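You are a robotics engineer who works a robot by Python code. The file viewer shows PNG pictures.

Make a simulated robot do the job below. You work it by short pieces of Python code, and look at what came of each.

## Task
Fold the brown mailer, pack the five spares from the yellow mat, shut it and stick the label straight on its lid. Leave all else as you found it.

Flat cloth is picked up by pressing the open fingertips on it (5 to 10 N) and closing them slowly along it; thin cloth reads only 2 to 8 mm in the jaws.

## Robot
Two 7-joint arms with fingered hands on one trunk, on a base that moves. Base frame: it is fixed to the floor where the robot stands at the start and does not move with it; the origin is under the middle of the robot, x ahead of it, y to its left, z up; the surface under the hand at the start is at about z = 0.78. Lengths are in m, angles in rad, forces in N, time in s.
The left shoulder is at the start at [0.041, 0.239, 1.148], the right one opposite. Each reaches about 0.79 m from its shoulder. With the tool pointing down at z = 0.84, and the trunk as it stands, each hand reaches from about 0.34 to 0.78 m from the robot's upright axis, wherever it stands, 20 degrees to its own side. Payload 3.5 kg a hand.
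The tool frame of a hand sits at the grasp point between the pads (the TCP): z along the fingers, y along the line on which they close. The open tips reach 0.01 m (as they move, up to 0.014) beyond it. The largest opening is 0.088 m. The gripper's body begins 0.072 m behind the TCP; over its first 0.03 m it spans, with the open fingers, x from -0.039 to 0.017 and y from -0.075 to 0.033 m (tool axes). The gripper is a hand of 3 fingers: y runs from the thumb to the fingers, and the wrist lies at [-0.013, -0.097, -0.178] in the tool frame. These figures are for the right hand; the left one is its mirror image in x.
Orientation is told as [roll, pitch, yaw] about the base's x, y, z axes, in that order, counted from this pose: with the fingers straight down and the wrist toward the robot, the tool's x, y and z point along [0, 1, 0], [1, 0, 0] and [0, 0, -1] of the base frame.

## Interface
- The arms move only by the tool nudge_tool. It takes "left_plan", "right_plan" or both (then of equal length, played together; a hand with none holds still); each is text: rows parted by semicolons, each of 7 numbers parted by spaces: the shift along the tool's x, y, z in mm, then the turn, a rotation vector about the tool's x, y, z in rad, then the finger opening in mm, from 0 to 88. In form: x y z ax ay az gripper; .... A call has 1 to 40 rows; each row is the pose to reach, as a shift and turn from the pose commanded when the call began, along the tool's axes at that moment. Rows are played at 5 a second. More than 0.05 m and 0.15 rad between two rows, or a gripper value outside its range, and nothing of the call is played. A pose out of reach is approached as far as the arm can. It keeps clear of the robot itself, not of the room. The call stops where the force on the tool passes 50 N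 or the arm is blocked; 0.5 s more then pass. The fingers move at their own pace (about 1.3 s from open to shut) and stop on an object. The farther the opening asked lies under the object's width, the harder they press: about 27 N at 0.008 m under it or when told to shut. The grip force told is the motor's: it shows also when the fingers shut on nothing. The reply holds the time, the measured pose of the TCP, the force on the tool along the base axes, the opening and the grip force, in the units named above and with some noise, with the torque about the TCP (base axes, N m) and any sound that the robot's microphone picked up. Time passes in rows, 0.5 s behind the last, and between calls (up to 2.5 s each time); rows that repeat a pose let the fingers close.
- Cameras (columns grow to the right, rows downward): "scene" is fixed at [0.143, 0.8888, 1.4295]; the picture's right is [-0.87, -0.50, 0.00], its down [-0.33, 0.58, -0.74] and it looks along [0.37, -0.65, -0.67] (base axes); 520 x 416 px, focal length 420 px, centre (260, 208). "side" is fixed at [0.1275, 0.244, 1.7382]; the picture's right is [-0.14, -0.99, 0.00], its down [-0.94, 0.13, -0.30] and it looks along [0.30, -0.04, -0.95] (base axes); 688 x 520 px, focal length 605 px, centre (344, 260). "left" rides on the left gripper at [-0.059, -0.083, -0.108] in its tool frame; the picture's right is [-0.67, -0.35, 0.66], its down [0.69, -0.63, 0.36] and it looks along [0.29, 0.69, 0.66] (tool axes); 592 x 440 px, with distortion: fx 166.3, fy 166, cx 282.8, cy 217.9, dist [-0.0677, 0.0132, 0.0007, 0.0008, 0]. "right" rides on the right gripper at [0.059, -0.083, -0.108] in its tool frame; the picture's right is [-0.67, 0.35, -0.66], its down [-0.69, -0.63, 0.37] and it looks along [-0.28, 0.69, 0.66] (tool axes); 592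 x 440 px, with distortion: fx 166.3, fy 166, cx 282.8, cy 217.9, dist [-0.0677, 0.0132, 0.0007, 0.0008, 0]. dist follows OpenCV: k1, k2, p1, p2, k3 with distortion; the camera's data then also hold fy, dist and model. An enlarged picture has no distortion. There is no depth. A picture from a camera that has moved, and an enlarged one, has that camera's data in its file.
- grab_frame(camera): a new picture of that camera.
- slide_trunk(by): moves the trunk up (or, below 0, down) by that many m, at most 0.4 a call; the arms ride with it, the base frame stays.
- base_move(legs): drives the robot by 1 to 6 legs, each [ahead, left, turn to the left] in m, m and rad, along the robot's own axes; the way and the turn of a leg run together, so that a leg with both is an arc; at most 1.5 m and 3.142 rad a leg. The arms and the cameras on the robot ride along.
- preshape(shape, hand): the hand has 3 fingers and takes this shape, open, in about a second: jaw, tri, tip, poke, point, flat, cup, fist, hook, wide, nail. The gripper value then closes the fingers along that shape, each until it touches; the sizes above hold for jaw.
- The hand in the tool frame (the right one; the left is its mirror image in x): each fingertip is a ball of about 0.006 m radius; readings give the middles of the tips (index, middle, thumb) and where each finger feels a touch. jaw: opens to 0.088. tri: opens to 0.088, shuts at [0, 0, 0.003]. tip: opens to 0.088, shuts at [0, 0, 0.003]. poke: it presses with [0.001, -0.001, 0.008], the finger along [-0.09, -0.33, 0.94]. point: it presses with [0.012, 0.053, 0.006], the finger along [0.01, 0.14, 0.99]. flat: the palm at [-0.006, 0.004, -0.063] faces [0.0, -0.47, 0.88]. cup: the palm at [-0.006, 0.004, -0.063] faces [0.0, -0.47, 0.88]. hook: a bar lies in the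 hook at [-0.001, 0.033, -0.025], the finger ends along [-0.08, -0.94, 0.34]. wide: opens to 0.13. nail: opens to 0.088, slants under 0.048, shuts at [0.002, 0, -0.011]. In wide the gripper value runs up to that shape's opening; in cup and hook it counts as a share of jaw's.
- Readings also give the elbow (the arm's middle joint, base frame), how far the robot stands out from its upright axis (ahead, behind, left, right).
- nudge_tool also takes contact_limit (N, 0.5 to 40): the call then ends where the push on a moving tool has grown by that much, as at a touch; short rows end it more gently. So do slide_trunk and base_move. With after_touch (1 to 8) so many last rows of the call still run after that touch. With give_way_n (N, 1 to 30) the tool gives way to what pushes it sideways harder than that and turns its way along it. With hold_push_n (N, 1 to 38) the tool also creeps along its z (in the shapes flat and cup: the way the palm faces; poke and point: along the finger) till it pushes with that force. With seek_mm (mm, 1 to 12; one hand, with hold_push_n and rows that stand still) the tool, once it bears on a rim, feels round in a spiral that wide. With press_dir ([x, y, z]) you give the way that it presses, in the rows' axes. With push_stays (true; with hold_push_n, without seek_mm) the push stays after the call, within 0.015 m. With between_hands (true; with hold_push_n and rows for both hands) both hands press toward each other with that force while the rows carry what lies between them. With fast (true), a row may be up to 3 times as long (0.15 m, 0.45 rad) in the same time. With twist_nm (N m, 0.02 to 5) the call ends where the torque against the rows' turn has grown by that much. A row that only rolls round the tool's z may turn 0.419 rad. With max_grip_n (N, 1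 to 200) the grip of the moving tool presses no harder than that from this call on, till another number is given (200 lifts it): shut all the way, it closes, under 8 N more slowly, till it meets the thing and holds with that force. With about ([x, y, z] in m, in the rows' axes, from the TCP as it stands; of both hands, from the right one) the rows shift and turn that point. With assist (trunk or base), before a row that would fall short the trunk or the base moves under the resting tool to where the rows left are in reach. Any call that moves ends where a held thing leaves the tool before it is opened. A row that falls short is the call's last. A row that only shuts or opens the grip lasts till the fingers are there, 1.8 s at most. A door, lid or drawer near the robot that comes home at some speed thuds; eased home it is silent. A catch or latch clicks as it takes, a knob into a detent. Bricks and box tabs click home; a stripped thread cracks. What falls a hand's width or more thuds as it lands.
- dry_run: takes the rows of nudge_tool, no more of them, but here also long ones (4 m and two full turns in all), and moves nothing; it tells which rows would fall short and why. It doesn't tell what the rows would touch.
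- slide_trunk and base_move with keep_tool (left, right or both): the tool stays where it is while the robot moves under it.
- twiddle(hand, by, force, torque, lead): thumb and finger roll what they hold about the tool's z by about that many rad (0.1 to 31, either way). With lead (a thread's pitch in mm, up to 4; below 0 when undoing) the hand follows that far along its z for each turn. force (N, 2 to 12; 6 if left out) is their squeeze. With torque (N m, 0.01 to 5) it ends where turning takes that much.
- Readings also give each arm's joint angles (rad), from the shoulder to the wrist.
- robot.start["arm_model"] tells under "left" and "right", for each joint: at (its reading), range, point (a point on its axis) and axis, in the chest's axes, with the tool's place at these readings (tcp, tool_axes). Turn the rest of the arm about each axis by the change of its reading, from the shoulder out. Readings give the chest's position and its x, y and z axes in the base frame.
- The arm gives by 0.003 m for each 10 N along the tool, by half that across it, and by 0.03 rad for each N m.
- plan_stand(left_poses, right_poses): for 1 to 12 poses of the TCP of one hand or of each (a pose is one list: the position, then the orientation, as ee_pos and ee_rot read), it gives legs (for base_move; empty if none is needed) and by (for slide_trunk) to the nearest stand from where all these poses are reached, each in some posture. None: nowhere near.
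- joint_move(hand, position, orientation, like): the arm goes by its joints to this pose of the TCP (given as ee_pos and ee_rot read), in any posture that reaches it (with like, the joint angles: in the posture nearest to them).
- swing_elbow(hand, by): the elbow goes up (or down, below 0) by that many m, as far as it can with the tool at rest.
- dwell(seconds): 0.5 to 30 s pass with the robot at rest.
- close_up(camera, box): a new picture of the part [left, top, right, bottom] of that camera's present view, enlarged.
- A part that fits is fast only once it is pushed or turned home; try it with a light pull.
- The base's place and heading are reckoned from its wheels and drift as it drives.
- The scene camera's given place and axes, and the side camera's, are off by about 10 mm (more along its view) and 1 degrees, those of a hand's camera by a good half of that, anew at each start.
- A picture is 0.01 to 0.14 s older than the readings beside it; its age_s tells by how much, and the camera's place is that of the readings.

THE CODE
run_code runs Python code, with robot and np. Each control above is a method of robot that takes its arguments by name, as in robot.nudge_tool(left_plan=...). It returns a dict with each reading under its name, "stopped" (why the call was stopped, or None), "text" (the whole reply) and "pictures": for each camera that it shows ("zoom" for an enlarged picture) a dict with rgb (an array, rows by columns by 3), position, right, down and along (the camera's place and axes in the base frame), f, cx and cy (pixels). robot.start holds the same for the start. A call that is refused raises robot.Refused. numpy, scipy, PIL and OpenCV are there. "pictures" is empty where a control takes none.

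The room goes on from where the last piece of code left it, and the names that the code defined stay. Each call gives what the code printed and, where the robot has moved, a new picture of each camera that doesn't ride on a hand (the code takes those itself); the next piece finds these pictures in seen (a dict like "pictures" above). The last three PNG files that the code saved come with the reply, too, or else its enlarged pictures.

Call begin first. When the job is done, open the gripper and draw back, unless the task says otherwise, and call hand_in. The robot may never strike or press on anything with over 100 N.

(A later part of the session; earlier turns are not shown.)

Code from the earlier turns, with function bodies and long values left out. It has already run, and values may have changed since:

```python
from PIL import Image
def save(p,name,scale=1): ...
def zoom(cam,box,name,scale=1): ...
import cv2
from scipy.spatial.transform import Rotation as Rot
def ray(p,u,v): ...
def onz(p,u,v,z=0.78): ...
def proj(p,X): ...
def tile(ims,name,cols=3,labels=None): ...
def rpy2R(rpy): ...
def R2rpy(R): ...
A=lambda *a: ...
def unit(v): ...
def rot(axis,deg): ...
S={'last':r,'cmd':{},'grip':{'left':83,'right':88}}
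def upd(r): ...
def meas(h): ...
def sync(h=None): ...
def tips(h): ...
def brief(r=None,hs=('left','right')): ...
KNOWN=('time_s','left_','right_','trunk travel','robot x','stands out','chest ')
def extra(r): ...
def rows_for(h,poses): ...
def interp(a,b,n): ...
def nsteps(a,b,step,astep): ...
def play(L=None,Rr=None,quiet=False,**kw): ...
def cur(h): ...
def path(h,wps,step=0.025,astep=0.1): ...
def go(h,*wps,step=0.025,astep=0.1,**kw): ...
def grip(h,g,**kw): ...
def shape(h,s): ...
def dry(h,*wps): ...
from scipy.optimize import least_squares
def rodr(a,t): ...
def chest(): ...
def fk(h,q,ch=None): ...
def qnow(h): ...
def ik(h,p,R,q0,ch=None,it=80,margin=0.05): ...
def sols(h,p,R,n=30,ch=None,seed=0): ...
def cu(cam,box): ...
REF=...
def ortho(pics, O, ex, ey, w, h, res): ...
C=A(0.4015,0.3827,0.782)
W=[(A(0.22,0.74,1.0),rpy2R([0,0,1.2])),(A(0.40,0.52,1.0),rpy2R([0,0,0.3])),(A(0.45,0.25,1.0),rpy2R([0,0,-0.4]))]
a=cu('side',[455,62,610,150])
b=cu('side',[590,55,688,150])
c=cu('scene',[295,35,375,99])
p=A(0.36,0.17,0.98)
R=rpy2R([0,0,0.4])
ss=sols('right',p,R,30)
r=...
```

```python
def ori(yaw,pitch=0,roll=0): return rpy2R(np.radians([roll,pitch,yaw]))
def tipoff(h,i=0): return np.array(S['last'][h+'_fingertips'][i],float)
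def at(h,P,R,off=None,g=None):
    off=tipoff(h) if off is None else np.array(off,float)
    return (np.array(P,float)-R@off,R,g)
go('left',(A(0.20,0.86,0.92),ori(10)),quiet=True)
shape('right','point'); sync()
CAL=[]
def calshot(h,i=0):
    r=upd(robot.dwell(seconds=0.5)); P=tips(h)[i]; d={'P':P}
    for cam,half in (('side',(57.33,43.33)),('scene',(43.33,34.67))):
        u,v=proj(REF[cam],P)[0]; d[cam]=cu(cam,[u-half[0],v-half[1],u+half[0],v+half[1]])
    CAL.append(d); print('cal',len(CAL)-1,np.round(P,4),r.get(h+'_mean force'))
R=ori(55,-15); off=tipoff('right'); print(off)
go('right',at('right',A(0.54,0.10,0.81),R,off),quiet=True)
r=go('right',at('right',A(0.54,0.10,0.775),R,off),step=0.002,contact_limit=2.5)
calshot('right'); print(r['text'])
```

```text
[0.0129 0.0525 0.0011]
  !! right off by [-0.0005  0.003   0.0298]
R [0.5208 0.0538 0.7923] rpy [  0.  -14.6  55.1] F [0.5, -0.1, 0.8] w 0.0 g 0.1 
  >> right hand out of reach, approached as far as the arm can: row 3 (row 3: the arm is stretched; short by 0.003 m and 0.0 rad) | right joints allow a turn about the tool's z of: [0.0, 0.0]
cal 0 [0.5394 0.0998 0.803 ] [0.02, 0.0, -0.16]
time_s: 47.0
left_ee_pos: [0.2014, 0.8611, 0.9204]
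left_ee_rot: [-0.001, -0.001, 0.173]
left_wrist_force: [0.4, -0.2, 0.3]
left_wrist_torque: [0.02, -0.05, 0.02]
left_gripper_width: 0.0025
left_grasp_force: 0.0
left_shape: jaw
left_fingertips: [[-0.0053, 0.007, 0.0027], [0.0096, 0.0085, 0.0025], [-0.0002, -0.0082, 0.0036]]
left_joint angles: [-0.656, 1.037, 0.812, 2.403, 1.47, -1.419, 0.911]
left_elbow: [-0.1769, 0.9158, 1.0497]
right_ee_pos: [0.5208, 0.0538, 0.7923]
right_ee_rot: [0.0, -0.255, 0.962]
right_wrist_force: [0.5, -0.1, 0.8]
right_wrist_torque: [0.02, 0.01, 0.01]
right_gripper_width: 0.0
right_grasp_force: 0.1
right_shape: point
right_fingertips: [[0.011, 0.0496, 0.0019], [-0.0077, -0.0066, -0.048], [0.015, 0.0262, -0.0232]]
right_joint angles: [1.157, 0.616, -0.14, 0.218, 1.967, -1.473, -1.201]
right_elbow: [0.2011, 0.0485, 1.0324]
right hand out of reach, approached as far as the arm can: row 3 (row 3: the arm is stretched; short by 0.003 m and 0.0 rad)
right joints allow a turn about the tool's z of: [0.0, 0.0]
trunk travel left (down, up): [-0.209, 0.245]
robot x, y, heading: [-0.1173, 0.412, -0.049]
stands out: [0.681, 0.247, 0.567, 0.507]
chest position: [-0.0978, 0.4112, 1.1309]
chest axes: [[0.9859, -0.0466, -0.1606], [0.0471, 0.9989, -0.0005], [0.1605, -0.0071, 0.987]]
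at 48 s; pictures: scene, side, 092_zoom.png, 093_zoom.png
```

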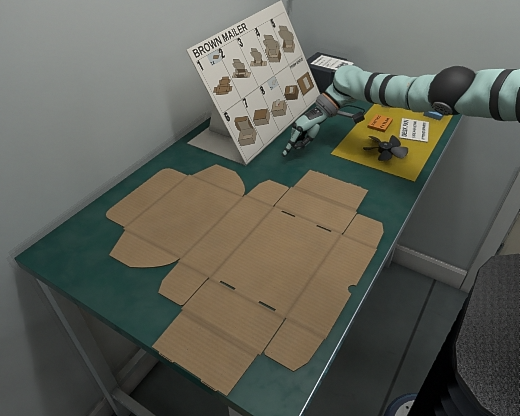

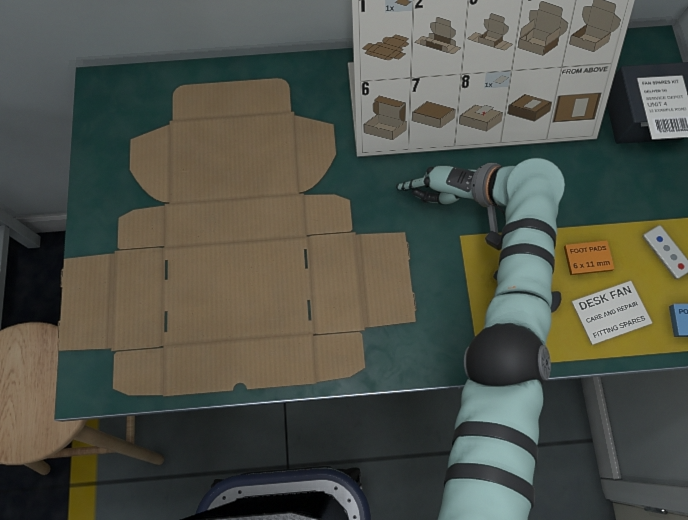

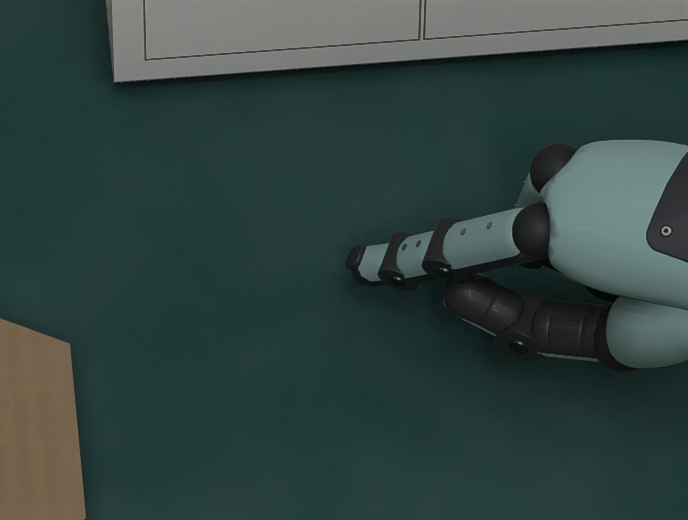

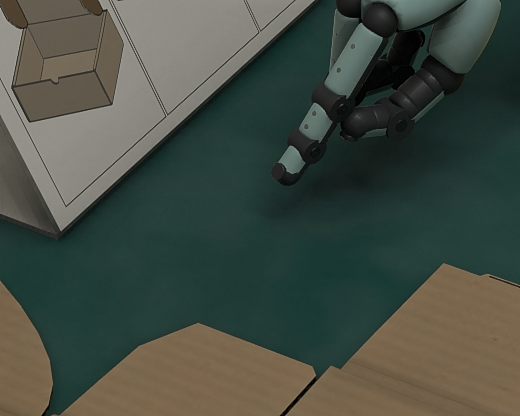

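```python
class Abort(Exception): pass
def play(L=None,Rr=None,quiet=False,check=True,**kw):
    plans={k:v for k,v in (('left',L),('right',Rr)) if v is not None}
    n=max(len(v) for v in plans.values())
    for k in plans: plans[k]=list(plans[k])+[plans[k][-1]]*(n-len(plans[k]))
    if check:
        st=max(1,int(np.ceil(n/39))); idx=list(range(st-1,n,st)); idx+=[n-1] if idx[-1]!=n-1 else []
        t=robot.dry_run(**{k+'_plan':rows_for(k,[v[i] for i in idx]) for k,v in plans.items()})['text']
        if 'short' in t: raise Abort(str(len(idx))+' rows; '+' | '.join(l for l in t.split('\n') if 'fingertips' not in l))
    for i in range(0,n,40):
        a={k+'_plan':rows_for(k,v[i:i+40]) for k,v in plans.items()}
        r=upd(robot.nudge_tool(**a,**kw)); short='out of reach' in r['text']
        for k,v in plans.items():
            e=v[i:i+40][-1]; S['grip'][k]=e[2]
            if r['stopped'] or short or 'hold_push_n' in kw or 'give_way_n' in kw: sync(k)
            else:
                S['cmd'][k]=(np.array(e[0],float),e[1])
                err=np.linalg.norm(meas(k)[0]-e[0])
                if err>0.004: print('  !!',k,'off by',np.round(meas(k)[0]-e[0],4))
        if r['stopped']: print('  STOP:',r['stopped']); break
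        if short: extra(r); break
    if not quiet: brief(r,tuple(plans))
    elif any(w in r['text'] for w in ('sound','heard','click','thud')): extra(r)
    return r
def extra(r):
    ls=[l for l in r['text'].split('\n') if l.strip() and not l.startswith(KNOWN) and 'joints allow' not in l]
    if ls: print('  >>',' | '.join(ls))
def nopic(): Image.new('RGB',(8,8)).save('n.png')
sync(); off=A(0.012,0.052,0.001)
def touchpt(h,xy,R,off,z0=0.805,z1=0.775,lim=2.5):
    go(h,at(h,A(*xy,z0),R,off),quiet=True)
    return go(h,at(h,A(*xy,z1),R,off),step=0.002,contact_limit=lim)
go('right',at('right',A(0.50,0.13,0.84),ori(45,-15),off),quiet=True)
r=touchpt('right',(0.50,0.14),ori(35,-15),off); calshot('right')
go('right',at('right',A(0.50,0.14,0.83),ori(35,-15),off),quiet=True)
r=touchpt('right',(0.40,0.30),ori(50,-15),off); calshot('right')
print(r['text'])
nopic()
```

```text
STOP: stopped in row 13 (right hand): the force on the tool changed by as much as was asked; the commanded pose now lies on the row's line, as far along as the tool got
R [0.4641 0.102  0.7735] rpy [  0.2 -15.1  35.1] F [-0.5, 0.0, -0.6] w 0.0 g 0.0 
  >> stopped in row 13 (right hand): the force on the tool changed by as much as was asked; the commanded pose now lies on the row's line, as far along as the tool got
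cal 1 [0.4988 0.1413 0.7876] [-0.04, 0.2, -0.5]
  STOP: stopped in row 12 (right hand): the force on the tool changed by as much as was asked; the commanded pose now lies on the row's line, as far along as the tool got
R [0.3763 0.2526 0.7739] rpy [ -0.1 -15.2  50.1] F [-1.2, 0.4, 2.5] w 0.0001 g 0.1 {'touch': [[0.011, 0.0519, 0.0046], None, None]}
  >> stopped in row 12 (right hand): the force on the tool changed by as much as was asked; the commanded pose now lies on the row's line, as far along as the tool got
cal 2 [0.4002 0.2993 0.7879] [0.07, 0.29, 1.32]
time_s: 58.9
left_ee_pos: [0.2015, 0.8616, 0.9202]
left_ee_rot: [-0.001, -0.001, 0.173]
left_wrist_force: [-1.0, -0.9, -0.1]
left_wrist_torque: [0.01, -0.03, -0.02]
left_gripper_width: 0.0025
left_grasp_force: 0.0
left_shape: jaw
left_fingertips: [[-0.0053, 0.007, 0.0027], [0.0096, 0.0085, 0.0025], [-0.0002, -0.0082, 0.0036]]
left_joint angles: [-0.654, 1.04, 0.808, 2.4, 1.468, -1.419, 0.913]
left_elbow: [-0.1752, 0.9121, 1.0468]
right_ee_pos: [0.3763, 0.2526, 0.7739]
right_ee_rot: [-0.001, -0.266, 0.875]
right_wrist_force: [-1.2, 0.4, 2.5]
right_wrist_torque: [0.06, -0.04, 0.0]
right_gripper_width: 0.0001
right_grasp_force: 0.1
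right_shape: point
right_fingertips: [[0.0116, 0.0532, -0.0001], [-0.0077, -0.0066, -0.048], [0.015, 0.0262, -0.0232]]
right_touch: [[0.011, 0.0519, 0.0046], -, -]
right_joint angles: [0.421, 0.579, -0.351, 1.773, 1.316, -1.094, -0.18]
right_elbow: [0.0336, 0.0189, 0.8852]
right joints allow a turn about the tool's z of: [1.396, -4.014]
trunk travel left (down, up): [-0.21, 0.245]
robot x, y, heading: [-0.1173, 0.412, -0.049]
stands out: [0.534, 0.248, 0.568, 0.46]
chest position: [-0.0995, 0.4119, 1.131]
chest axes: [[0.986, -0.0466, -0.1598], [0.0471, 0.9989, -0.001], [0.1597, -0.0066, 0.9871]]
stopped in row 12 (right hand): the force on the tool changed by as much as was asked; the commanded pose now lies on the row's line, as far along as the tool got
at 59 s; pictures: scene, side, n.png
```

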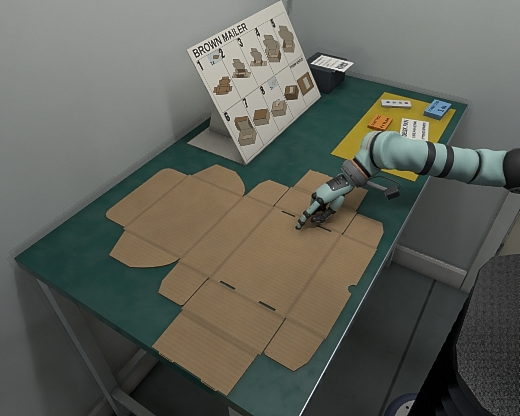

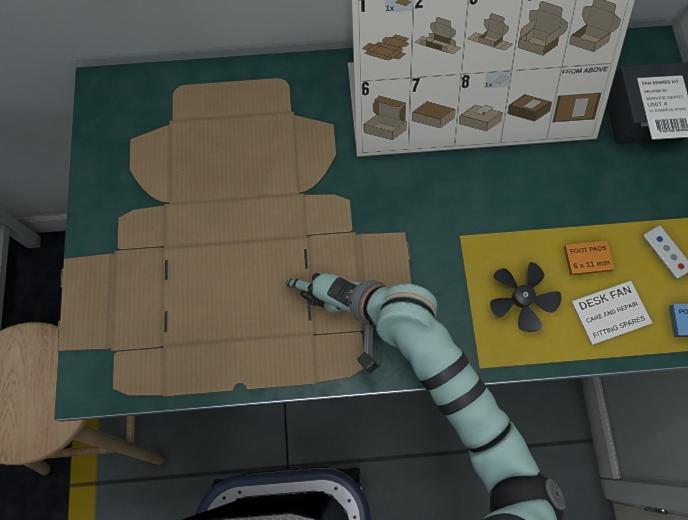

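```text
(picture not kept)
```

```python
def calshot(h,off):
    r=upd(robot.dwell(seconds=0.5)); p,R=meas(h); P=p+R@off; d={'P':P,'P2':tips(h)[0]}
    for cam,half in (('side',(57.33,43.33)),('scene',(43.33,34.67))):
        u,v=proj(REF[cam],P)[0]; d[cam]=cu(cam,[u-half[0],v-half[1],u+half[0],v+half[1]])
    CAL.append(d); print('cal',len(CAL)-1,np.round(P,4),np.round(d['P2']-P,4))
go('right',at('right',A(0.40,0.30,0.82),ori(50,-15),off),quiet=True)
for P,R in [((0.27,0.30,0.80),ori(70,-15)),((0.28,0.50,0.80),ori(80,-15)),((0.44,0.53,0.80),ori(60,-15)),((0.54,0.38,0.80),ori(45,-20)),((0.48,0.38,0.98),ori(50,-30)),((0.30,0.42,0.95),ori(70,-30))]:
    try: go('right',at('right',A(*P),R,off),quiet=True); calshot('right',off)
    except Abort as e: print(P,e)
go('right',(A(0.33,0.08,0.92),ori(30)),quiet=True)
def crop(p,P,half=70,sc=1.5):
    u,v=proj(p,P)[0]; M=np.array([[sc,0,-(u-0.5-half)*sc],[0,sc,-(v-0.5-half)*sc]]); n=int(2*half*sc)
    im=cv2.warpAffine(p['rgb'],M,(n,n),flags=cv2.INTER_CUBIC); im=(255*(im/255.)**0.65).astype(np.uint8)
    rr=0.006*p['f']/((np.array(P)-p['position'])@p['along'])*sc
    cv2.circle(im,(n//2,n//2),int(round(rr)),(255,0,0),1,cv2.LINE_AA); return im
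tile([crop(c['side'],c['P']) for c in CAL]+[crop(c['scene'],c['P']) for c in CAL],'a.png',len(CAL))
```

```text
cal 3 [0.2707 0.3009 0.7989] [0.0005 0.     0.0012]
cal 4 [0.2804 0.5033 0.7983] [0.0005 0.0001 0.0012]
cal 5 [0.4406 0.5305 0.7976] [ 0.0005 -0.0001  0.0012]
cal 6 [0.542  0.3802 0.7981] [ 0.0004 -0.0003  0.0012]
cal 7 [0.4801 0.3802 0.978 ] [ 0.0003 -0.0004  0.0012]
cal 8 [0.3012 0.4201 0.9477] [ 0.0004 -0.0003  0.0012]
at 78 s; pictures: scene, side, a.png
```

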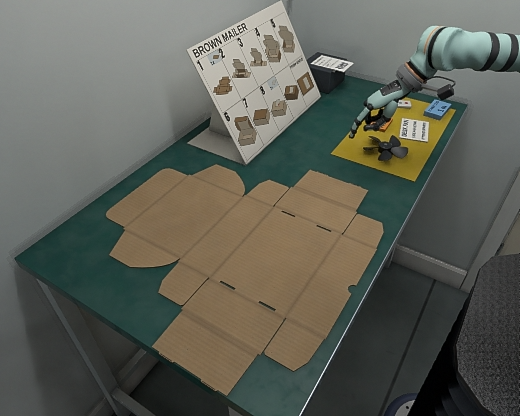

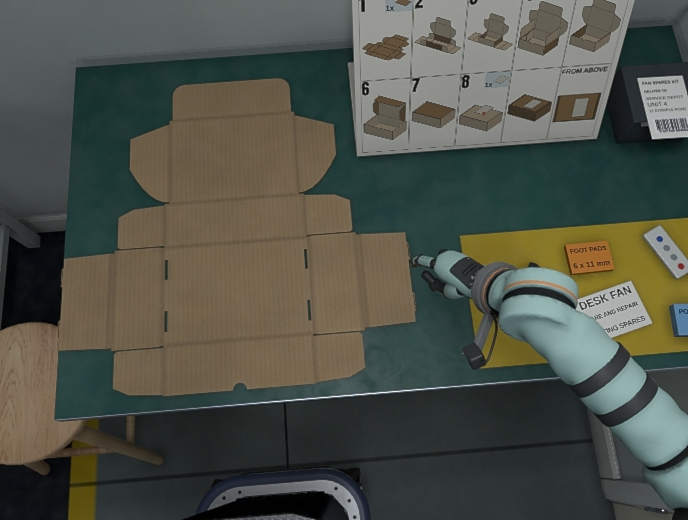

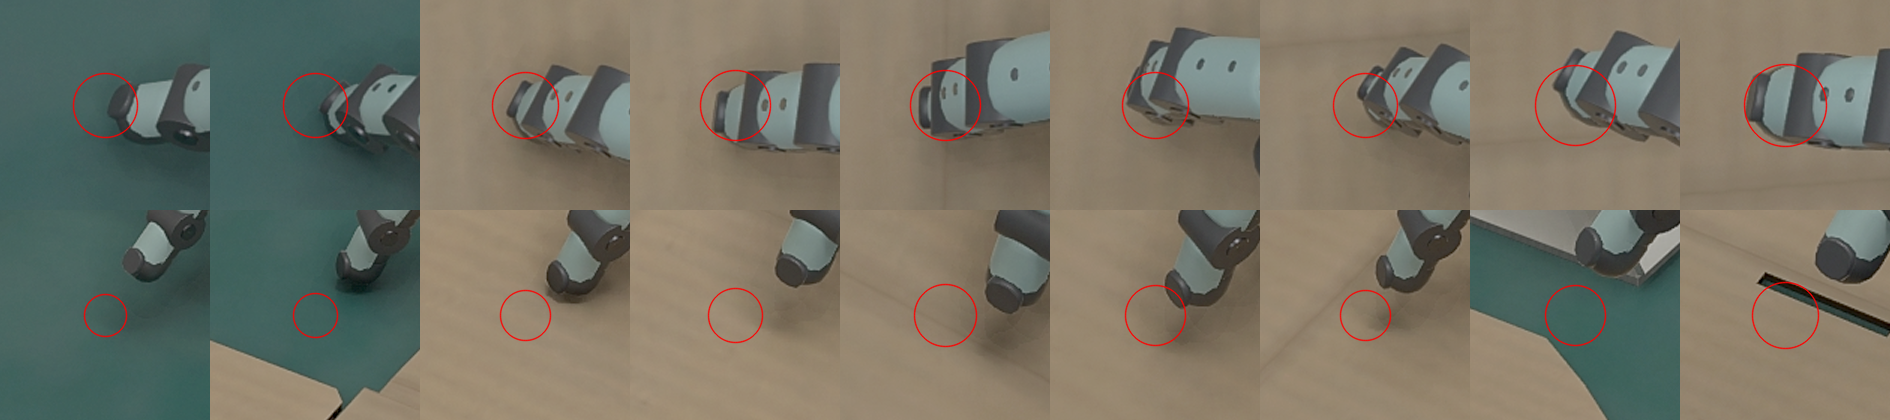

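```python
TB=0.0025; ZT=0.7808
def mir(P): return [(u,-v) for u,v in P]
earF=[(-86,118.7),(-86,193),(-89.5,196.8),(-143,196.8),(-155.5,172),(-159,118.7)]
earB=[(-u,v) for u,v in earF]
wing=[(163.5,111),(165.5,121),(171.5,134),(181,146),(194,157),(211,169),(232,180.3),(291,180.3),(315,111)]
PAN={'base':(None,None,None,[(-82.5,-121.5),(-82.5,121.5),(82.5,121.5),(82.5,-121.5)]),
'F':('base',(-82.5,0),(0,1),[(-82.5,119),(-82.5,-119),(-161,-119),(-161,-11),(-153,-8),(-150,0),(-153,8),(-161,11),(-161,119)]),
'B':('base',(82.5,0),(0,-1),[(82.5,-119),(82.5,119),(161.5,119),(161.5,-119)]),
'lid':('B',(161.5,0),(0,-1),[(161.5,-111),(161.5,111),(322.5,111),(322.5,-111)]),
'tuck':('lid',(322.5,0),(0,-1),[(322.5,-106),(322.5,106),(373,106),(388.5,99.5),(395,84),(395,-84),(388.5,-99.5),(373,-106)])}
for s,f,sg in (('L',lambda P:P,1),('R',mir,-1)):
    PAN['eF'+s]=('F',(0,118.7*sg),(sg,0),f(earF)); PAN['eB'+s]=('B',(0,118.7*sg),(sg,0),f(earB)); PAN['w'+s]=('lid',(0,111*sg),(sg,0),f(wing))
    PAN['o'+s]=('base',(0,121.5*sg),(sg,0),f([(83.5,121.5),(-83.5,121.5),(-83.5,201.2),(83.5,201.2)]))
    PAN['s'+s]=('o'+s,(0,201.2*sg),(sg,0),f([(79.7,201.2),(-79.7,201.2),(-79.7,207.7),(79.7,207.7)]))
    PAN['i'+s]=('s'+s,(0,207.7*sg),(sg,0),f([(79.7,207.7),(-79.7,207.7),(-76.6,284.4),(76.6,284.4)]))
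BX={'x':0.4015,'y':0.3827,'th':-3.2,'s':1.0}; BX.update({k:0. for k in PAN if k!='base'})
def frame(n,B=None):
    B=B or BX; par,hp,ax,_=PAN[n]
    if par is None: return rot((0,0,1),B['th']),A(B['x'],B['y'],ZT+TB/2)
    R,t=frame(par,B); h=A(*hp,0)*0.001*B['s']; Ri=rodr(A(*ax,0),np.radians(B[n]))
    return R@Ri,t+R@(h-Ri@h)
def PP(n,u,v,w=0,B=None):
    B=B or BX; R,t=frame(n,B); return t+R@A(u*B['s'],v*B['s'],w)*0.001
def poly(n,B=None,w=0):
    B=B or BX; R,t=frame(n,B); P=np.array(PAN[n][3],float)*B['s']; return t+np.c_[P,np.full(len(P),w)]@R.T*0.001
def bp(u,v,z,B=None): return PP('base',u,v,z-TB*500,B)   # z above the table
def tobox(P): R,t=frame('base'); return (np.array(P)-t)@R*1000+A(0,0,TB*500)
CC={'side':np.zeros(6),'scene':np.zeros(6)}
def fix(p,cam,c=None):
    c=CC[cam] if c is None else c; Rm=Rot.from_rotvec(c[3:]).as_matrix(); q=dict(p); q['position']=p['position']+c[:3]
    M=Rot.from_matrix(np.array([p['right'],p['down'],p['along']]).T).as_matrix()
    q['right'],q['down'],q['along']=(Rm@M).T; return q
obs={'side':[(35,5),(38,8),(17,3),(15,8),(10,3),(5,-10),(23,-5),(17,-13),(2,0)],'scene':[(40,-53),(44,-47),(47,-41),(68,-54),(71,-31),(41,-33),(37,-47),(32,-69),(63,-65)]}
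TIPO=[(cam,c[cam],c['P2'],proj(c[cam],c['P'])[0]+np.array(o)/1.5) for cam in obs for c,o in zip(CAL,obs[cam])]
# outer edges of the flat blank
ED=[('F',2,3),('F',7,8),('tuck',1,2),('tuck',4,5),('tuck',7,0)]
for s in 'LR': ED+=[('eF'+s,2,3),('eF'+s,3,4),('eF'+s,4,5),('eB'+s,2,3),('eB'+s,3,4),('w'+s,6,7),('w'+s,7,8),('i'+s,1,2),('i'+s,3,0)]
def find_edges(x,rng):
    out=[]; B=dict(BX,x=x[12],y=x[13],th=x[14],s=x[15])
    for ci,cam in enumerate(('side','scene')):
        for p in REF[cam+'T']:
            q=fix(p,cam,x[6*ci:6*ci+6]); g=cv2.GaussianBlur(p['rgb'][...,0].astype(np.float32),(0,0),0.8); H,W_=g.shape
            for n,i,j in ED:
                Pn=poly(n,B,TB*500); cen=proj(q,Pn.mean(0))[0]
                for t in (0.25,0.5,0.75):
                    a,b=proj(q,[Pn[i],Pn[j]]); m=proj(q,Pn[i]*(1-t)+Pn[j]*t)[0]; nn=unit([a[1]-b[1],b[0]-a[0]]); nn*=np.sign(nn@(m-cen))
                    if not(rng+2<m[0]<W_-rng-2 and rng+2<m[1]<H-rng-2): continue
                    ts=np.arange(-rng,rng,0.25); X=(m-0.5+ts[:,None]*nn).astype(np.float32); pr=cv2.remap(g,X[None,:,0],X[None,:,1],cv2.INTER_LINEAR)[0]
                    d=pr[:-4]-pr[4:]; k=d.argmax()
                    if d[k]>8: out.append((ci,cam,p,n,i,j,t,m+ts[k+2]*nn,nn))
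    return out
def res(x,E):
    r=[]; B=dict(BX,x=x[12],y=x[13],th=x[14],s=x[15]); Q={}
    for cam,p,P,uv in TIPO:
        ci=0 if cam=='side' else 1; r+=list((proj(fix(p,cam,x[6*ci:6*ci+6]),P)[0]-uv)/3)
    PL={n:poly(n,B,TB*500) for n in PAN}
    for ci,cam,p,n,i,j,t,uv,nn in E:
        if id(p) not in Q: Q[id(p)]=fix(p,cam,x[6*ci:6*ci+6])
        r.append((proj(Q[id(p)],PL[n][i]*(1-t)+PL[n][j]*t)[0]-uv)@nn/2)
    return np.r_[r,x[0:3]/0.012,x[3:6]/0.02,x[6:9]/0.012,x[9:12]/0.02,(x[15]-1)/0.05]
x=np.r_[np.zeros(12),0.4015,0.3827,-3.2,1.0]
x=least_squares(res,x,args=([],)).x
Cn=onz(fix(REF['side'],'side',x[:6]),*proj(REF['side'],C)[0],ZT+TB); x[12:14]=Cn[:2]
for rng in (25,10,5):
    E=find_edges(x,rng); sol=least_squares(res,x,args=(E,),loss='soft_l1',x_scale=[.01]*14+[1,.01]); x=sol.x; print(len(E),np.round(x,4),np.std(sol.fun[:36])*3,np.std(sol.fun[36:-13])*2)
CC['side']=x[:6].copy(); CC['scene']=x[6:12].copy(); BX.update(x=x[12],y=x[13],th=x[14],s=x[15]); BX0=dict(BX)
```

```text
Traceback (most recent call last):
  File "code17", line 35, in <module>
    TIPO=[(cam,c[cam],c['P2'],proj(c[cam],c['P'])[0]+np.array(o)/1.5) for cam in obs for c,o in zip(CAL,obs[cam])]
                      ~^^^^^^
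KeyError: 'P2'
at 78 s; pictures: none, as the robot has not moved
```

```python
TIPO=[(cam,c[cam],c.get('P2',c['P']),proj(c[cam],c['P'])[0]+np.array(o)/1.5) for cam in obs for c,o in zip(CAL,obs[cam])]
ED=[('F',2,3),('F',7,8),('tuck',1,2),('tuck',4,5),('tuck',7,0)]
for s in 'LR': ED+=[('eF'+s,2,3),('eF'+s,3,4),('eF'+s,4,5),('eB'+s,2,3),('eB'+s,3,4),('w'+s,6,7),('w'+s,7,8),('i'+s,1,2),('i'+s,3,0)]
def find_edges(x,rng):
    out=[]; B=dict(BX,x=x[12],y=x[13],th=x[14],s=x[15])
    for ci,cam in enumerate(('side','scene')):
        for p in REF[cam+'T']:
            q=fix(p,cam,x[6*ci:6*ci+6]); g=cv2.GaussianBlur(p['rgb'][...,0].astype(np.float32),(0,0),0.8); H,W_=g.shape
            for n,i,j in ED:
                Pn=poly(n,B,TB*500); cen=proj(q,Pn.mean(0))[0]
                for t in (0.25,0.5,0.75):
                    a,b=proj(q,[Pn[i],Pn[j]]); m=proj(q,Pn[i]*(1-t)+Pn[j]*t)[0]; nn=unit([a[1]-b[1],b[0]-a[0]]); nn*=np.sign(nn@(m-cen))
                    if not(rng+2<m[0]<W_-rng-2 and rng+2<m[1]<H-rng-2): continue
                    ts=np.arange(-rng,rng,0.25); X=(m-0.5+ts[:,None]*nn).astype(np.float32); pr=cv2.remap(g,X[None,:,0],X[None,:,1],cv2.INTER_LINEAR)[0]
                    d=pr[:-4]-pr[4:]; k=d.argmax()
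                    if d[k]>8: out.append((ci,cam,p,n,i,j,t,m+ts[k+2]*nn,nn))
    return out
def res(x,E):
    r=[]; B=dict(BX,x=x[12],y=x[13],th=x[14],s=x[15]); Q={}
    for cam,p,P,uv in TIPO:
        ci=0 if cam=='side' else 1; r+=list((proj(fix(p,cam,x[6*ci:6*ci+6]),P)[0]-uv)/3)
    PL={n:poly(n,B,TB*500) for n in PAN}
    for ci,cam,p,n,i,j,t,uv,nn in E:
        if id(p) not in Q: Q[id(p)]=fix(p,cam,x[6*ci:6*ci+6])
        r.append((proj(Q[id(p)],PL[n][i]*(1-t)+PL[n][j]*t)[0]-uv)@nn/2)
    return np.r_[r,x[0:3]/0.012,x[3:6]/0.02,x[6:9]/0.012,x[9:12]/0.02,(x[15]-1)/0.05]
x=np.r_[np.zeros(12),0.4015,0.3827,-3.2,1.0]
x=least_squares(res,x,args=([],)).x
Cn=onz(fix(REF['side'],'side',x[:6]),*proj(REF['side'],C)[0],ZT+TB); x[12:14]=Cn[:2]
for rng in (25,10,5):
    E=find_edges(x,rng); sol=least_squares(res,x,args=(E,),loss='soft_l1',x_scale=[.01]*14+[1,.01]); x=sol.x; print(len(E),np.round(x,4),np.std(sol.fun[:36])*3,np.std(sol.fun[36:-13])*2)
CC['side']=x[:6].copy(); CC['scene']=x[6:12].copy(); BX.update(x=x[12],y=x[13],th=x[14],s=x[15]); BX0=dict(BX)
# thickness of the board from a close view of its edge
u,v=proj(fix(REF['scene'],'scene'),PP('eFL',-120,197))[0]
a=cu('scene',[u-43,v-35,u+43,v+35]); u,v=proj(fix(REF['scene'],'scene'),PP('iL',-44,270))[0]; b=cu('scene',[u-43,v-35,u+43,v+35])
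tile([(255*(k['rgb']/255.)**0.6) for k in (a,b)],'a.png',2)
```

```text
166 [ 3.8000e-03 -2.5000e-03 -9.1000e-03  4.1000e-03 -8.0000e-04  9.6000e-03
  9.3000e-03 -7.4000e-03 -1.7200e-02  1.1500e-02 -7.4000e-03 -2.4000e-03
  4.0200e-01  3.8530e-01 -2.6043e+00  9.9020e-01] 2.0909560245347603 0.3583633901729487
176 [ 3.8000e-03 -2.1000e-03 -9.2000e-03  3.8000e-03 -8.0000e-04  9.5000e-03
  9.2000e-03 -7.2000e-03 -1.7500e-02  1.1000e-02 -7.4000e-03 -2.3000e-03
  4.0200e-01  3.8530e-01 -2.6063e+00  9.9010e-01] 2.08193324014959 0.35876693487156874
178 [ 3.7000e-03 -2.1000e-03 -9.2000e-03  3.8000e-03 -9.0000e-04  9.4000e-03
  9.1000e-03 -7.3000e-03 -1.7500e-02  1.1100e-02 -7.6000e-03 -2.2000e-03
  4.0210e-01  3.8530e-01 -2.6102e+00  9.9010e-01] 2.0711527438841744 0.35036980317725847
at 78 s; pictures: a.png
```

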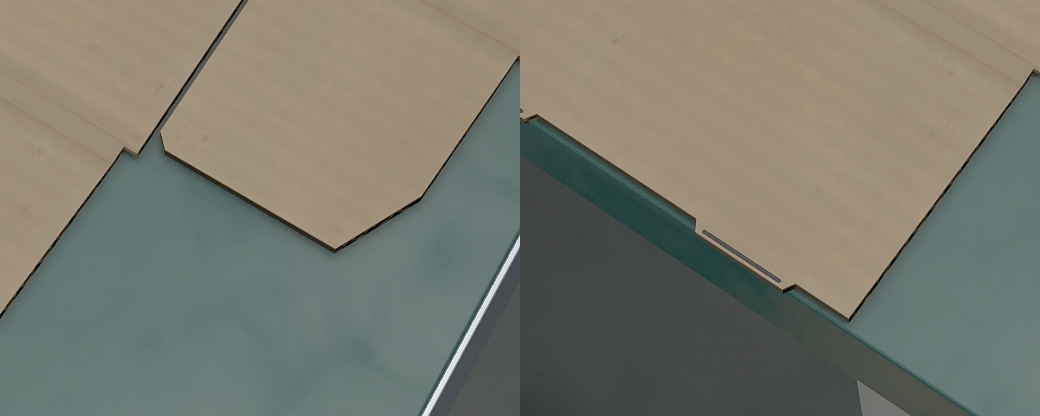

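```python
TB=0.0018; ZT=0.7812
def look(cam,P,size,gamma=0.7):
    # zoom about a point; size = width of view in m
    q=fix(REF[cam],cam); u,v=proj(q,P)[0]; d=(np.array(P)-q['position'])@q['along']; H,W_=REF[cam]['rgb'].shape[:2]
    w=min(W_,max(W_/8,size*q['f']/d)); h=w*H/W_
    u=np.clip(u,w/2,W_-w/2); v=np.clip(v,h/2,H-h/2)
    p=fix(cu(cam,[u-w/2,v-h/2,u+w/2,v+h/2]),cam); p['im']=(255*(p['rgb']/255.)**gamma).astype(np.uint8); return p
def hlook(h,P,fov=60,gamma=0.7):
    g=robot.grab_frame(camera=h)['pictures'][h]; u,v=proj(g,P)[0]; w=2*166*np.tan(np.radians(fov/2)); hh=w*440/592
    u=np.clip(u,w/2,592-w/2); v=np.clip(v,hh/2,440-hh/2)
    p=cu(h,[u-w/2,v-hh/2,u+w/2,v+hh/2]); p['im']=(255*(p['rgb']/255.)**gamma).astype(np.uint8); return p
def over(p,B=None,names=None,col=(255,0,0)):
    im=p['im'].copy()
    for n in names or PAN:
        cv2.polylines(im,[np.round((proj(p,poly(n,B))-0.5)*16).astype(np.int32)],True,col,1,cv2.LINE_AA,4)
    return im
def bo(yaw,pitch=0,roll=0): return ori(yaw+BX['th'],pitch,roll)
grip('left',88,quiet=True)
go('left',(A(0.33,0.66,0.92),bo(-30)),(bp(0,30,60),bo(-60)),(bp(0,30,18),bo(-60)),quiet=True)
r=go('left',(bp(0,30,-2),None),step=0.002,contact_limit=4,quiet=True)
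r=play(L=[cur('left')]*6,hold_push_n=10,push_stays=True)
shape('right','nail'); sync('right'); grip('right',60,quiet=True); thumb=tipoff('right',2); print(S['last']['right_fingertips'])
R=bo(75,-15)
go('right',at('right',bp(0,-305,60),R,thumb),at('right',bp(0,-305,16),R,thumb),quiet=True)
r=go('right',at('right',bp(0,-305,0),R,thumb),step=0.0015,contact_limit=2)
print(tobox(tips('right')[2]))
tile([look('scene',tips('right')[2],0.1)['im'],hlook('right',tips('right')[2],45)['im']],'a.png',2)
```

```text
STOP: stopped in row 7 (left hand): the force on the tool changed by as much as was asked; the commanded pose now lies on the row's line, as far along as the tool got
L [0.4027 0.4147 0.7923] rpy [  0.4  -0.9 -62.6] F [-0.2, 1.1, 8.9] w 0.0879 g 0.0 {'mean force': [-0.51, 1.68, 8.67], 'touch': [None, [0.0066, 0.0516, 0.0102], None]}
[[0.0, 0.0358, -0.0042], [-0.0068, -0.0022, -0.0391], [-0.0001, -0.0371, -0.0044]]
  STOP: stopped in row 9 (right hand): the force on the tool changed by as much as was asked; the commanded pose now lies on the row's line, as far along as the tool got
R [0.3984 0.1202 0.7943] rpy [  0.1 -15.1  72.4] F [0.7, 0.3, -0.4] w 0.06 g 0.1 
  >> stopped in row 9 (right hand): the force on the tool changed by as much as was asked; the commanded pose now lies on the row's line, as far along as the tool got
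[  -1.02496887 -300.68061663    7.66643456]
at 96 s; pictures: scene, side, a.png
```

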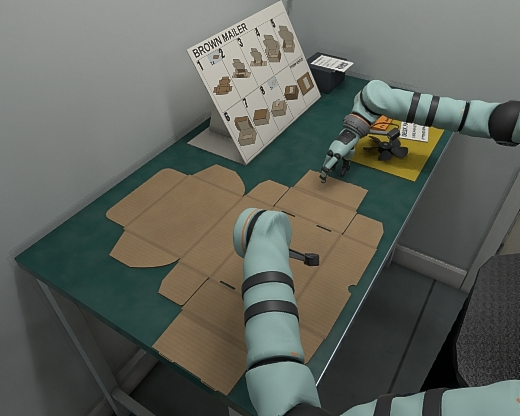

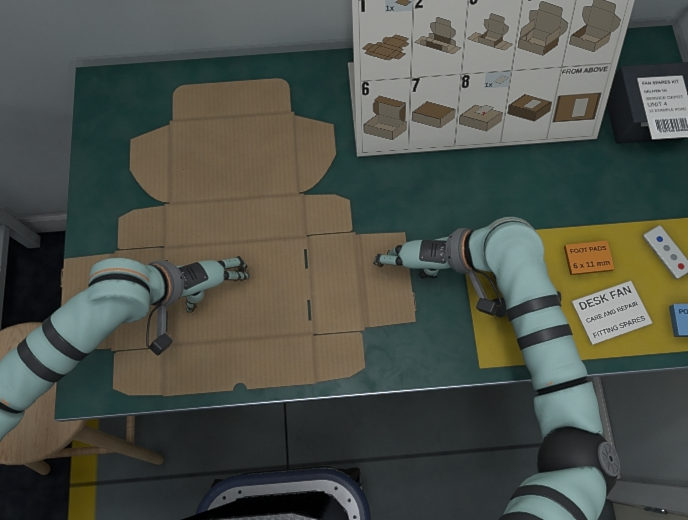

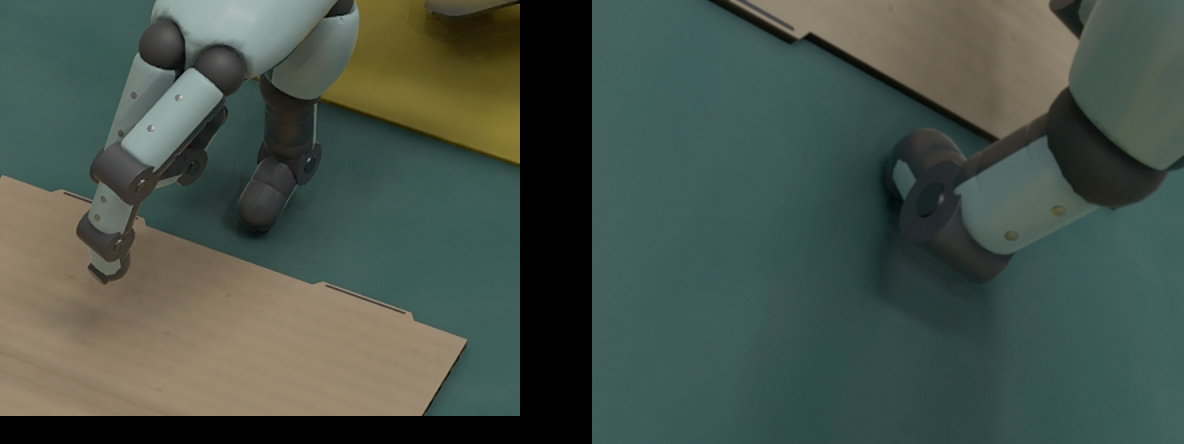

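```python
DOWN=A(0,0,-1)
def bdir(u,v,z=0): return rot((0,0,1),BX['th'])@A(u,v,z)*0.001
def rel(h,d,step=0.002,**kw):
    p,R,g=cur(h)
    if 'pd' in kw: kw['press_dir']=[float(t) for t in R.T@unit(kw.pop('pd'))]
    return go(h,(p+d,R,g),step=step,**kw)
for d in (12,5,5,5):
    r=rel('right',bdir(0,d),step=0.001,hold_push_n=3,pd=DOWN); print('   thumb',np.round(tobox(tips('right')[2]),1),'L',r['left_wrist_force'])
tile([look('scene',tips('right')[2],0.1)['im'],hlook('right',tips('right')[2],45)['im']],'a.png',2)
```

```text
R [0.4    0.1301 0.7931] rpy [ -0.2 -14.8  72.4] F [-0.7, -2.3, 4.6] w 0.0599 g 0.0 {'touch': [None, None, [-0.0024, -0.0366, 0.0039]]}
   thumb [ 1.000e-01 -2.907e+02  6.700e+00] L [-0.2, 1.1, 9.6]
R [0.3987 0.1343 0.7933] rpy [  0.  -15.1  72.4] F [0.5, -0.8, 2.1] w 0.0596 g 0.0 {'touch': [None, None, [-0.0009, -0.0362, 0.0022]]}
   thumb [  -1.6 -286.     7.6] L [-0.3, 0.6, 9.7]
R [0.4001 0.1383 0.7942] rpy [ -0.1 -14.8  72.4] F [-1.2, -6.9, 5.1] w 0.0599 g 0.1 {'touch': [None, None, [-0.0006, -0.0379, 0.0015]]}
   thumb [   0.6 -284.2    6.9] L [-0.1, 1.0, 9.9]
R [0.4005 0.1428 0.795 ] rpy [ -0.1 -14.7  72.7] F [-1.7, -10.3, 4.5] w 0.0599 g 0.0 {'touch': [None, None, [0.003, -0.039, 0.0041]]}
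   thumb [  -0.5 -279.4    8.8] L [0.4, 2.8, 10.2]
at 104 s; pictures: scene, side, a.png
```

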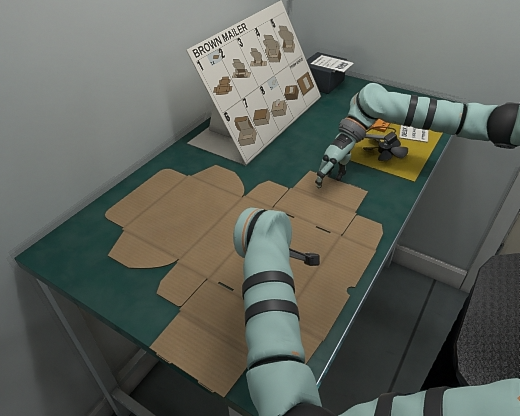

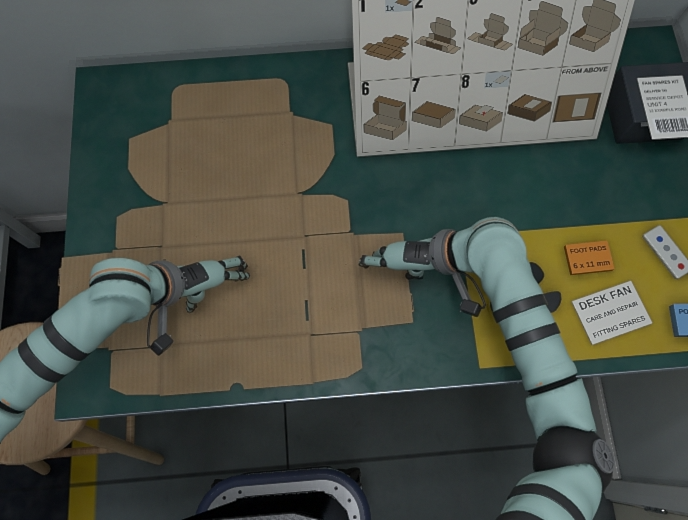

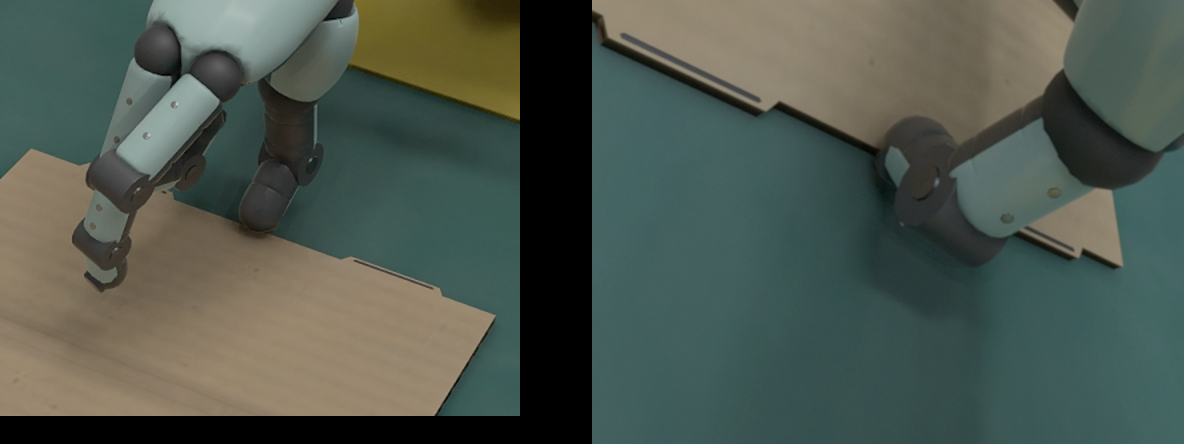

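```python
np.set_printoptions(suppress=True,precision=4,linewidth=160)
r=rel('right',bdir(0,1.5,8),step=0.001); print('   thumb',np.round(tobox(tips('right')[2]),1),'L',r['left_wrist_force'])
tile([look('scene',tips('right')[2],0.1)['im'],hlook('right',tips('right')[2],45)['im']],'a.png',2)
```

```text
!! right off by [-0.0003  0.0034 -0.0028]
R [0.4003 0.1477 0.8002] rpy [  0.1 -15.1  72.5] F [0.2, 0.1, -0.5] w 0.0601 g 0.0 
   thumb [  -0.6 -272.7   13.9] L [0.2, 1.6, 9.4]
at 106 s; pictures: scene, side, a.png
```

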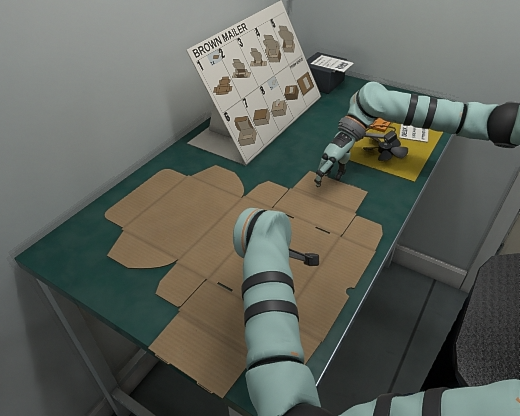

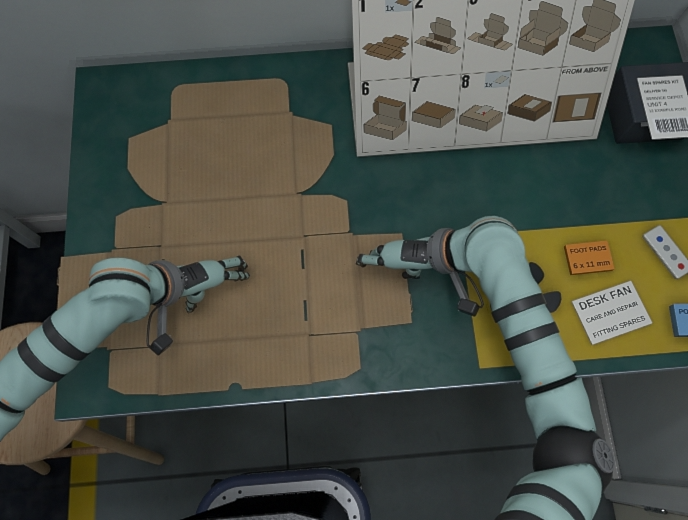

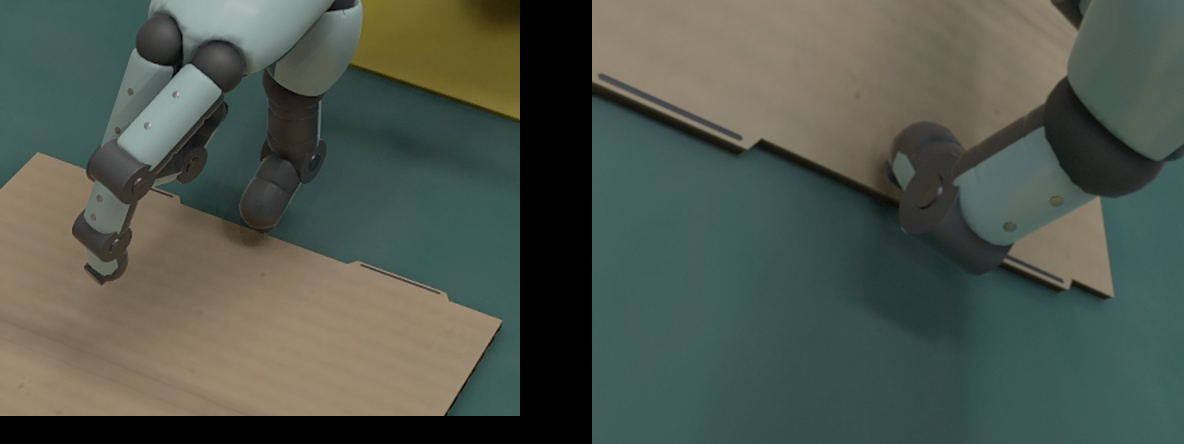

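```python
def both(Lw,Rw,step=0.025,astep=0.1,**kw):
    a={'left':cur('left'),'right':cur('right')}; out={'left':[],'right':[]}
    for wl,wr in zip(Lw,Rw):
        b={}
        for h,w in (('left',wl),('right',wr)):
            w=w or (None,); c=a[h]
            b[h]=(np.array(w[0],float) if w[0] is not None else c[0], w[1] if len(w)>1 and w[1] is not None else c[1], w[2] if len(w)>2 and w[2] is not None else c[2])
        n=max(nsteps(a[h],b[h],step,astep) for h in a)
        for h in a: out[h]+=interp(a[h],b[h],n)
        a=b
    return play(L=out['left'],Rr=out['right'],**kw)
sync()
both([(meas('left')[0]+A(0,0,0.06),)],[(meas('right')[0]+A(0,0,0.06),)],quiet=True)
shape('left','flat'); shape('right','flat'); sync()
print(S['last']['left_fingertips'],S['last']['right_fingertips'])
FL={'left':A(0.009,0.082,-0.009),'right':A(-0.009,0.082,-0.009)}
both([at('left',bp(20,70,25),bo(-35),FL['left'])],[at('right',bp(20,-70,25),bo(35),FL['right'])],quiet=True)
for h,v in (('left',70),('right',-70)):
    go(h,at(h,bp(20,v,0),cur(h)[1],FL[h]),step=0.002,contact_limit=3,quiet=True)
r=play(L=[cur('left')]*5,Rr=[cur('right')]*5,hold_push_n=5,press_dir=[0,0,1])
d=bdir(-48,18)
r=both([(cur('left')[0]+d,)],[(cur('right')[0]+d,)],step=0.004,hold_push_n=5,press_dir=[0,0,1])
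print(tobox(tips('left')),tobox(tips('right')))
```

```text
!! left off by [ 0.0017  0.0024 -0.0037]
[[-0.0103, 0.0783, -0.017], [0.0097, 0.0886, -0.016], [-0.0345, 0.0479, -0.0386]] [[0.0096, 0.0788, -0.0178], [-0.009, 0.0856, -0.0125], [0.0414, 0.0429, -0.0383]]
L [0.3553 0.4968 0.7677] rpy [ -0.1  -0.5 -37.7] F [-0.5, 0.5, 3.7] w 0.0806 g 0.1 {'mean force': [0.28, 0.4, 2.39], 'touch': [None, [0.0088, 0.09, -0.0136], None]}
R [0.346  0.2787 0.7686] rpy [ 0.  -0.6 32.4] F [0.5, -1.2, 3.2] w 0.0 g 0.0 {'mean force': [-0.44, -0.34, 2.06], 'touch': [None, [-0.0087, 0.0903, -0.0124], None]}
L [0.309  0.5161 0.7696] rpy [ -0.3  -1.1 -37.5] F [2.3, -3.0, 4.8] w 0.0806 g 0.1 {'touch': [None, [0.0086, 0.0891, -0.0124], None]}
R [0.2991 0.3003 0.7689] rpy [-0.1 -1.  32. ] F [3.5, -0.1, 5.4] w 0.0 g 0.0 {'touch': [None, [-0.0091, 0.0888, -0.0127], None]}
[[-38.4414  71.8523  11.583 ]
 [-20.8327  83.4204   5.8207]
 [-79.899   71.4057  28.1565]] [[-38.4309 -35.1802  10.6652]
 [-20.9375 -46.8021   5.6163]
 [-80.2263 -35.3496  27.0578]]
at 122 s; pictures: scene, side
```

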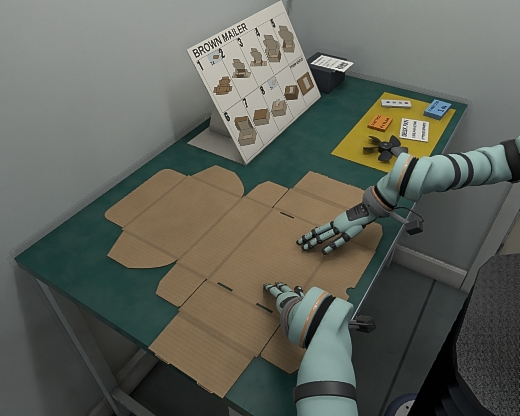

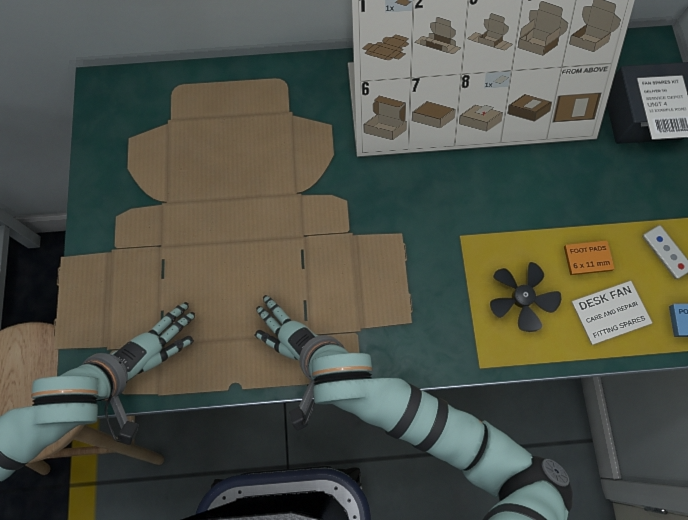

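```python
def edge_fit(pics,edges,free,rngs=(14,6,3),B=None,thr=6,w=0.9):
    # fit the free entries of the box state to brown/green edges
    B=dict(B or BX)
    for rng in rngs:
        E=[]
        for p in pics:
            f=p['rgb'].astype(np.float32); g=cv2.GaussianBlur(f[...,0]-0.75*f[...,1],(0,0),0.8)*3; H,W_=g.shape
            for n,i,j in edges:
                Pn=poly(n,B,w); cen=proj(p,Pn.mean(0))[0]; a,b=proj(p,[Pn[i],Pn[j]]); nn0=unit([a[1]-b[1],b[0]-a[0]])
                for t in (0.15,0.32,0.5,0.68,0.85):
                    m=proj(p,Pn[i]*(1-t)+Pn[j]*t)[0]; nn=nn0*np.sign(nn0@(m-cen))
                    if not(rng+2<m[0]<W_-rng-2 and rng+2<m[1]<H-rng-2): continue
                    ts=np.arange(-rng-1,rng+1,0.25); X=(m-0.5+ts[:,None]*nn).astype(np.float32); pr=cv2.remap(g,X[None,:,0],X[None,:,1],cv2.INTER_LINEAR)[0]
                    d=pr[:-8]-pr[8:]; k=d.argmax()
                    if d[k]>thr*3: E.append((p,n,i,j,t,m+ts[k+4]*nn,nn))
        def f(x):
            Bq=dict(B,**dict(zip(free,x))); PL={n:poly(n,Bq,w) for n in set(e[1] for e in E)}
            return np.r_[[(proj(p,PL[n][i]*(1-t)+PL[n][j]*t)[0]-uv)@nn for p,n,i,j,t,uv,nn in E],(x-x0)/sc*0.02]
        x0=np.array([B[k] for k in free]); sc=np.array([0.001 if k in 'xy' else 1 for k in free])
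        sol=least_squares(f,x0,loss='cauchy',f_scale=max(0.5,rng/4),x_scale=sc); B.update(zip(free,sol.x))
    print('fit',len(E),'inl',int((np.abs(sol.fun[:len(E)])<1).sum()),{k:round(B[k],4 if k in 'xy' else 1) for k in free}); return B
NI={'left':None,'right':None}
both([(meas('left')[0]+A(0,0,0.05),)],[(meas('right')[0]+A(0,0,0.05),)],quiet=True)
p=look('side',bp(110,0,0),0.8); BX=edge_fit([p],ED,['x','y','th'])
shape('left','nail'); shape('right','nail'); sync()
both([(None,None,76)],[(None,None,76)],quiet=True)
for h in NI: NI[h]=tipoff(h)
print(NI)
both([at('left',bp(100,232,50),bo(-15,10),NI['left']),at('left',bp(100,232,18),bo(-15,10),NI['left'])],[at('right',bp(100,-232,50),bo(15,10),NI['right']),at('right',bp(100,-232,18),bo(15,10),NI['right'])],quiet=True)
for h in NI: rel(h,A(0,0,-0.018),contact_limit=2,quiet=True)
pd=[0,float(np.sin(np.radians(10))),float(np.cos(np.radians(10)))]
r=play(L=[cur('left')]*5,Rr=[cur('right')]*5,hold_push_n=2,press_dir=pd)
d=bdir(-68,0)
r=both([(cur('left')[0]+d,)],[(cur('right')[0]+d,)],step=0.004,hold_push_n=2,press_dir=pd)
nopic()
```

```text
fit 96 inl 93 {'x': np.float64(0.4032), 'y': np.float64(0.3912), 'th': np.float64(-3.1)}
{'left': array([0.0001, 0.0448, 0.0049]), 'right': array([-0.0003,  0.0445,  0.0033])}
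  STOP: stopped in row 9 (left hand): the force on the tool changed by as much as was asked; the commanded pose now lies on the row's line, as far along as the tool got
  STOP: stopped in row 9 (right hand): the force on the tool changed by as much as was asked; the commanded pose now lies on the row's line, as far along as the tool got
L [0.4732 0.6285 0.7969] rpy [  0.    9.8 -18.2] F [-0.8, -0.9, 1.6] w 0.0769 g 0.1 {'mean force': [-0.33, -0.25, 1.64], 'touch': [[-0.0015, 0.0481, 0.0078], None, None]}
R [0.4459 0.1461 0.7975] rpy [-0.2  9.5 11.7] F [-2.1, 0.1, 1.6] w 0.0745 g 0.1 {'mean force': [-0.36, -0.16, 2.0], 'touch': [[0.0025, 0.048, 0.0083], None, None]}
L [0.4046 0.6336 0.7963] rpy [  0.    9.8 -18.1] F [1.6, 0.4, 1.3] w 0.0736 g 0.0 {'touch': [[-0.0039, 0.0459, 0.0073], None, None]}
R [0.3784 0.1514 0.7962] rpy [-0.2  9.6 11.6] F [1.6, 0.5, 0.9] w 0.0762 g 0.0 {'touch': [[0.0012, 0.0463, 0.0075], None, None]}
at 140 s; pictures: scene, side, n.png
```

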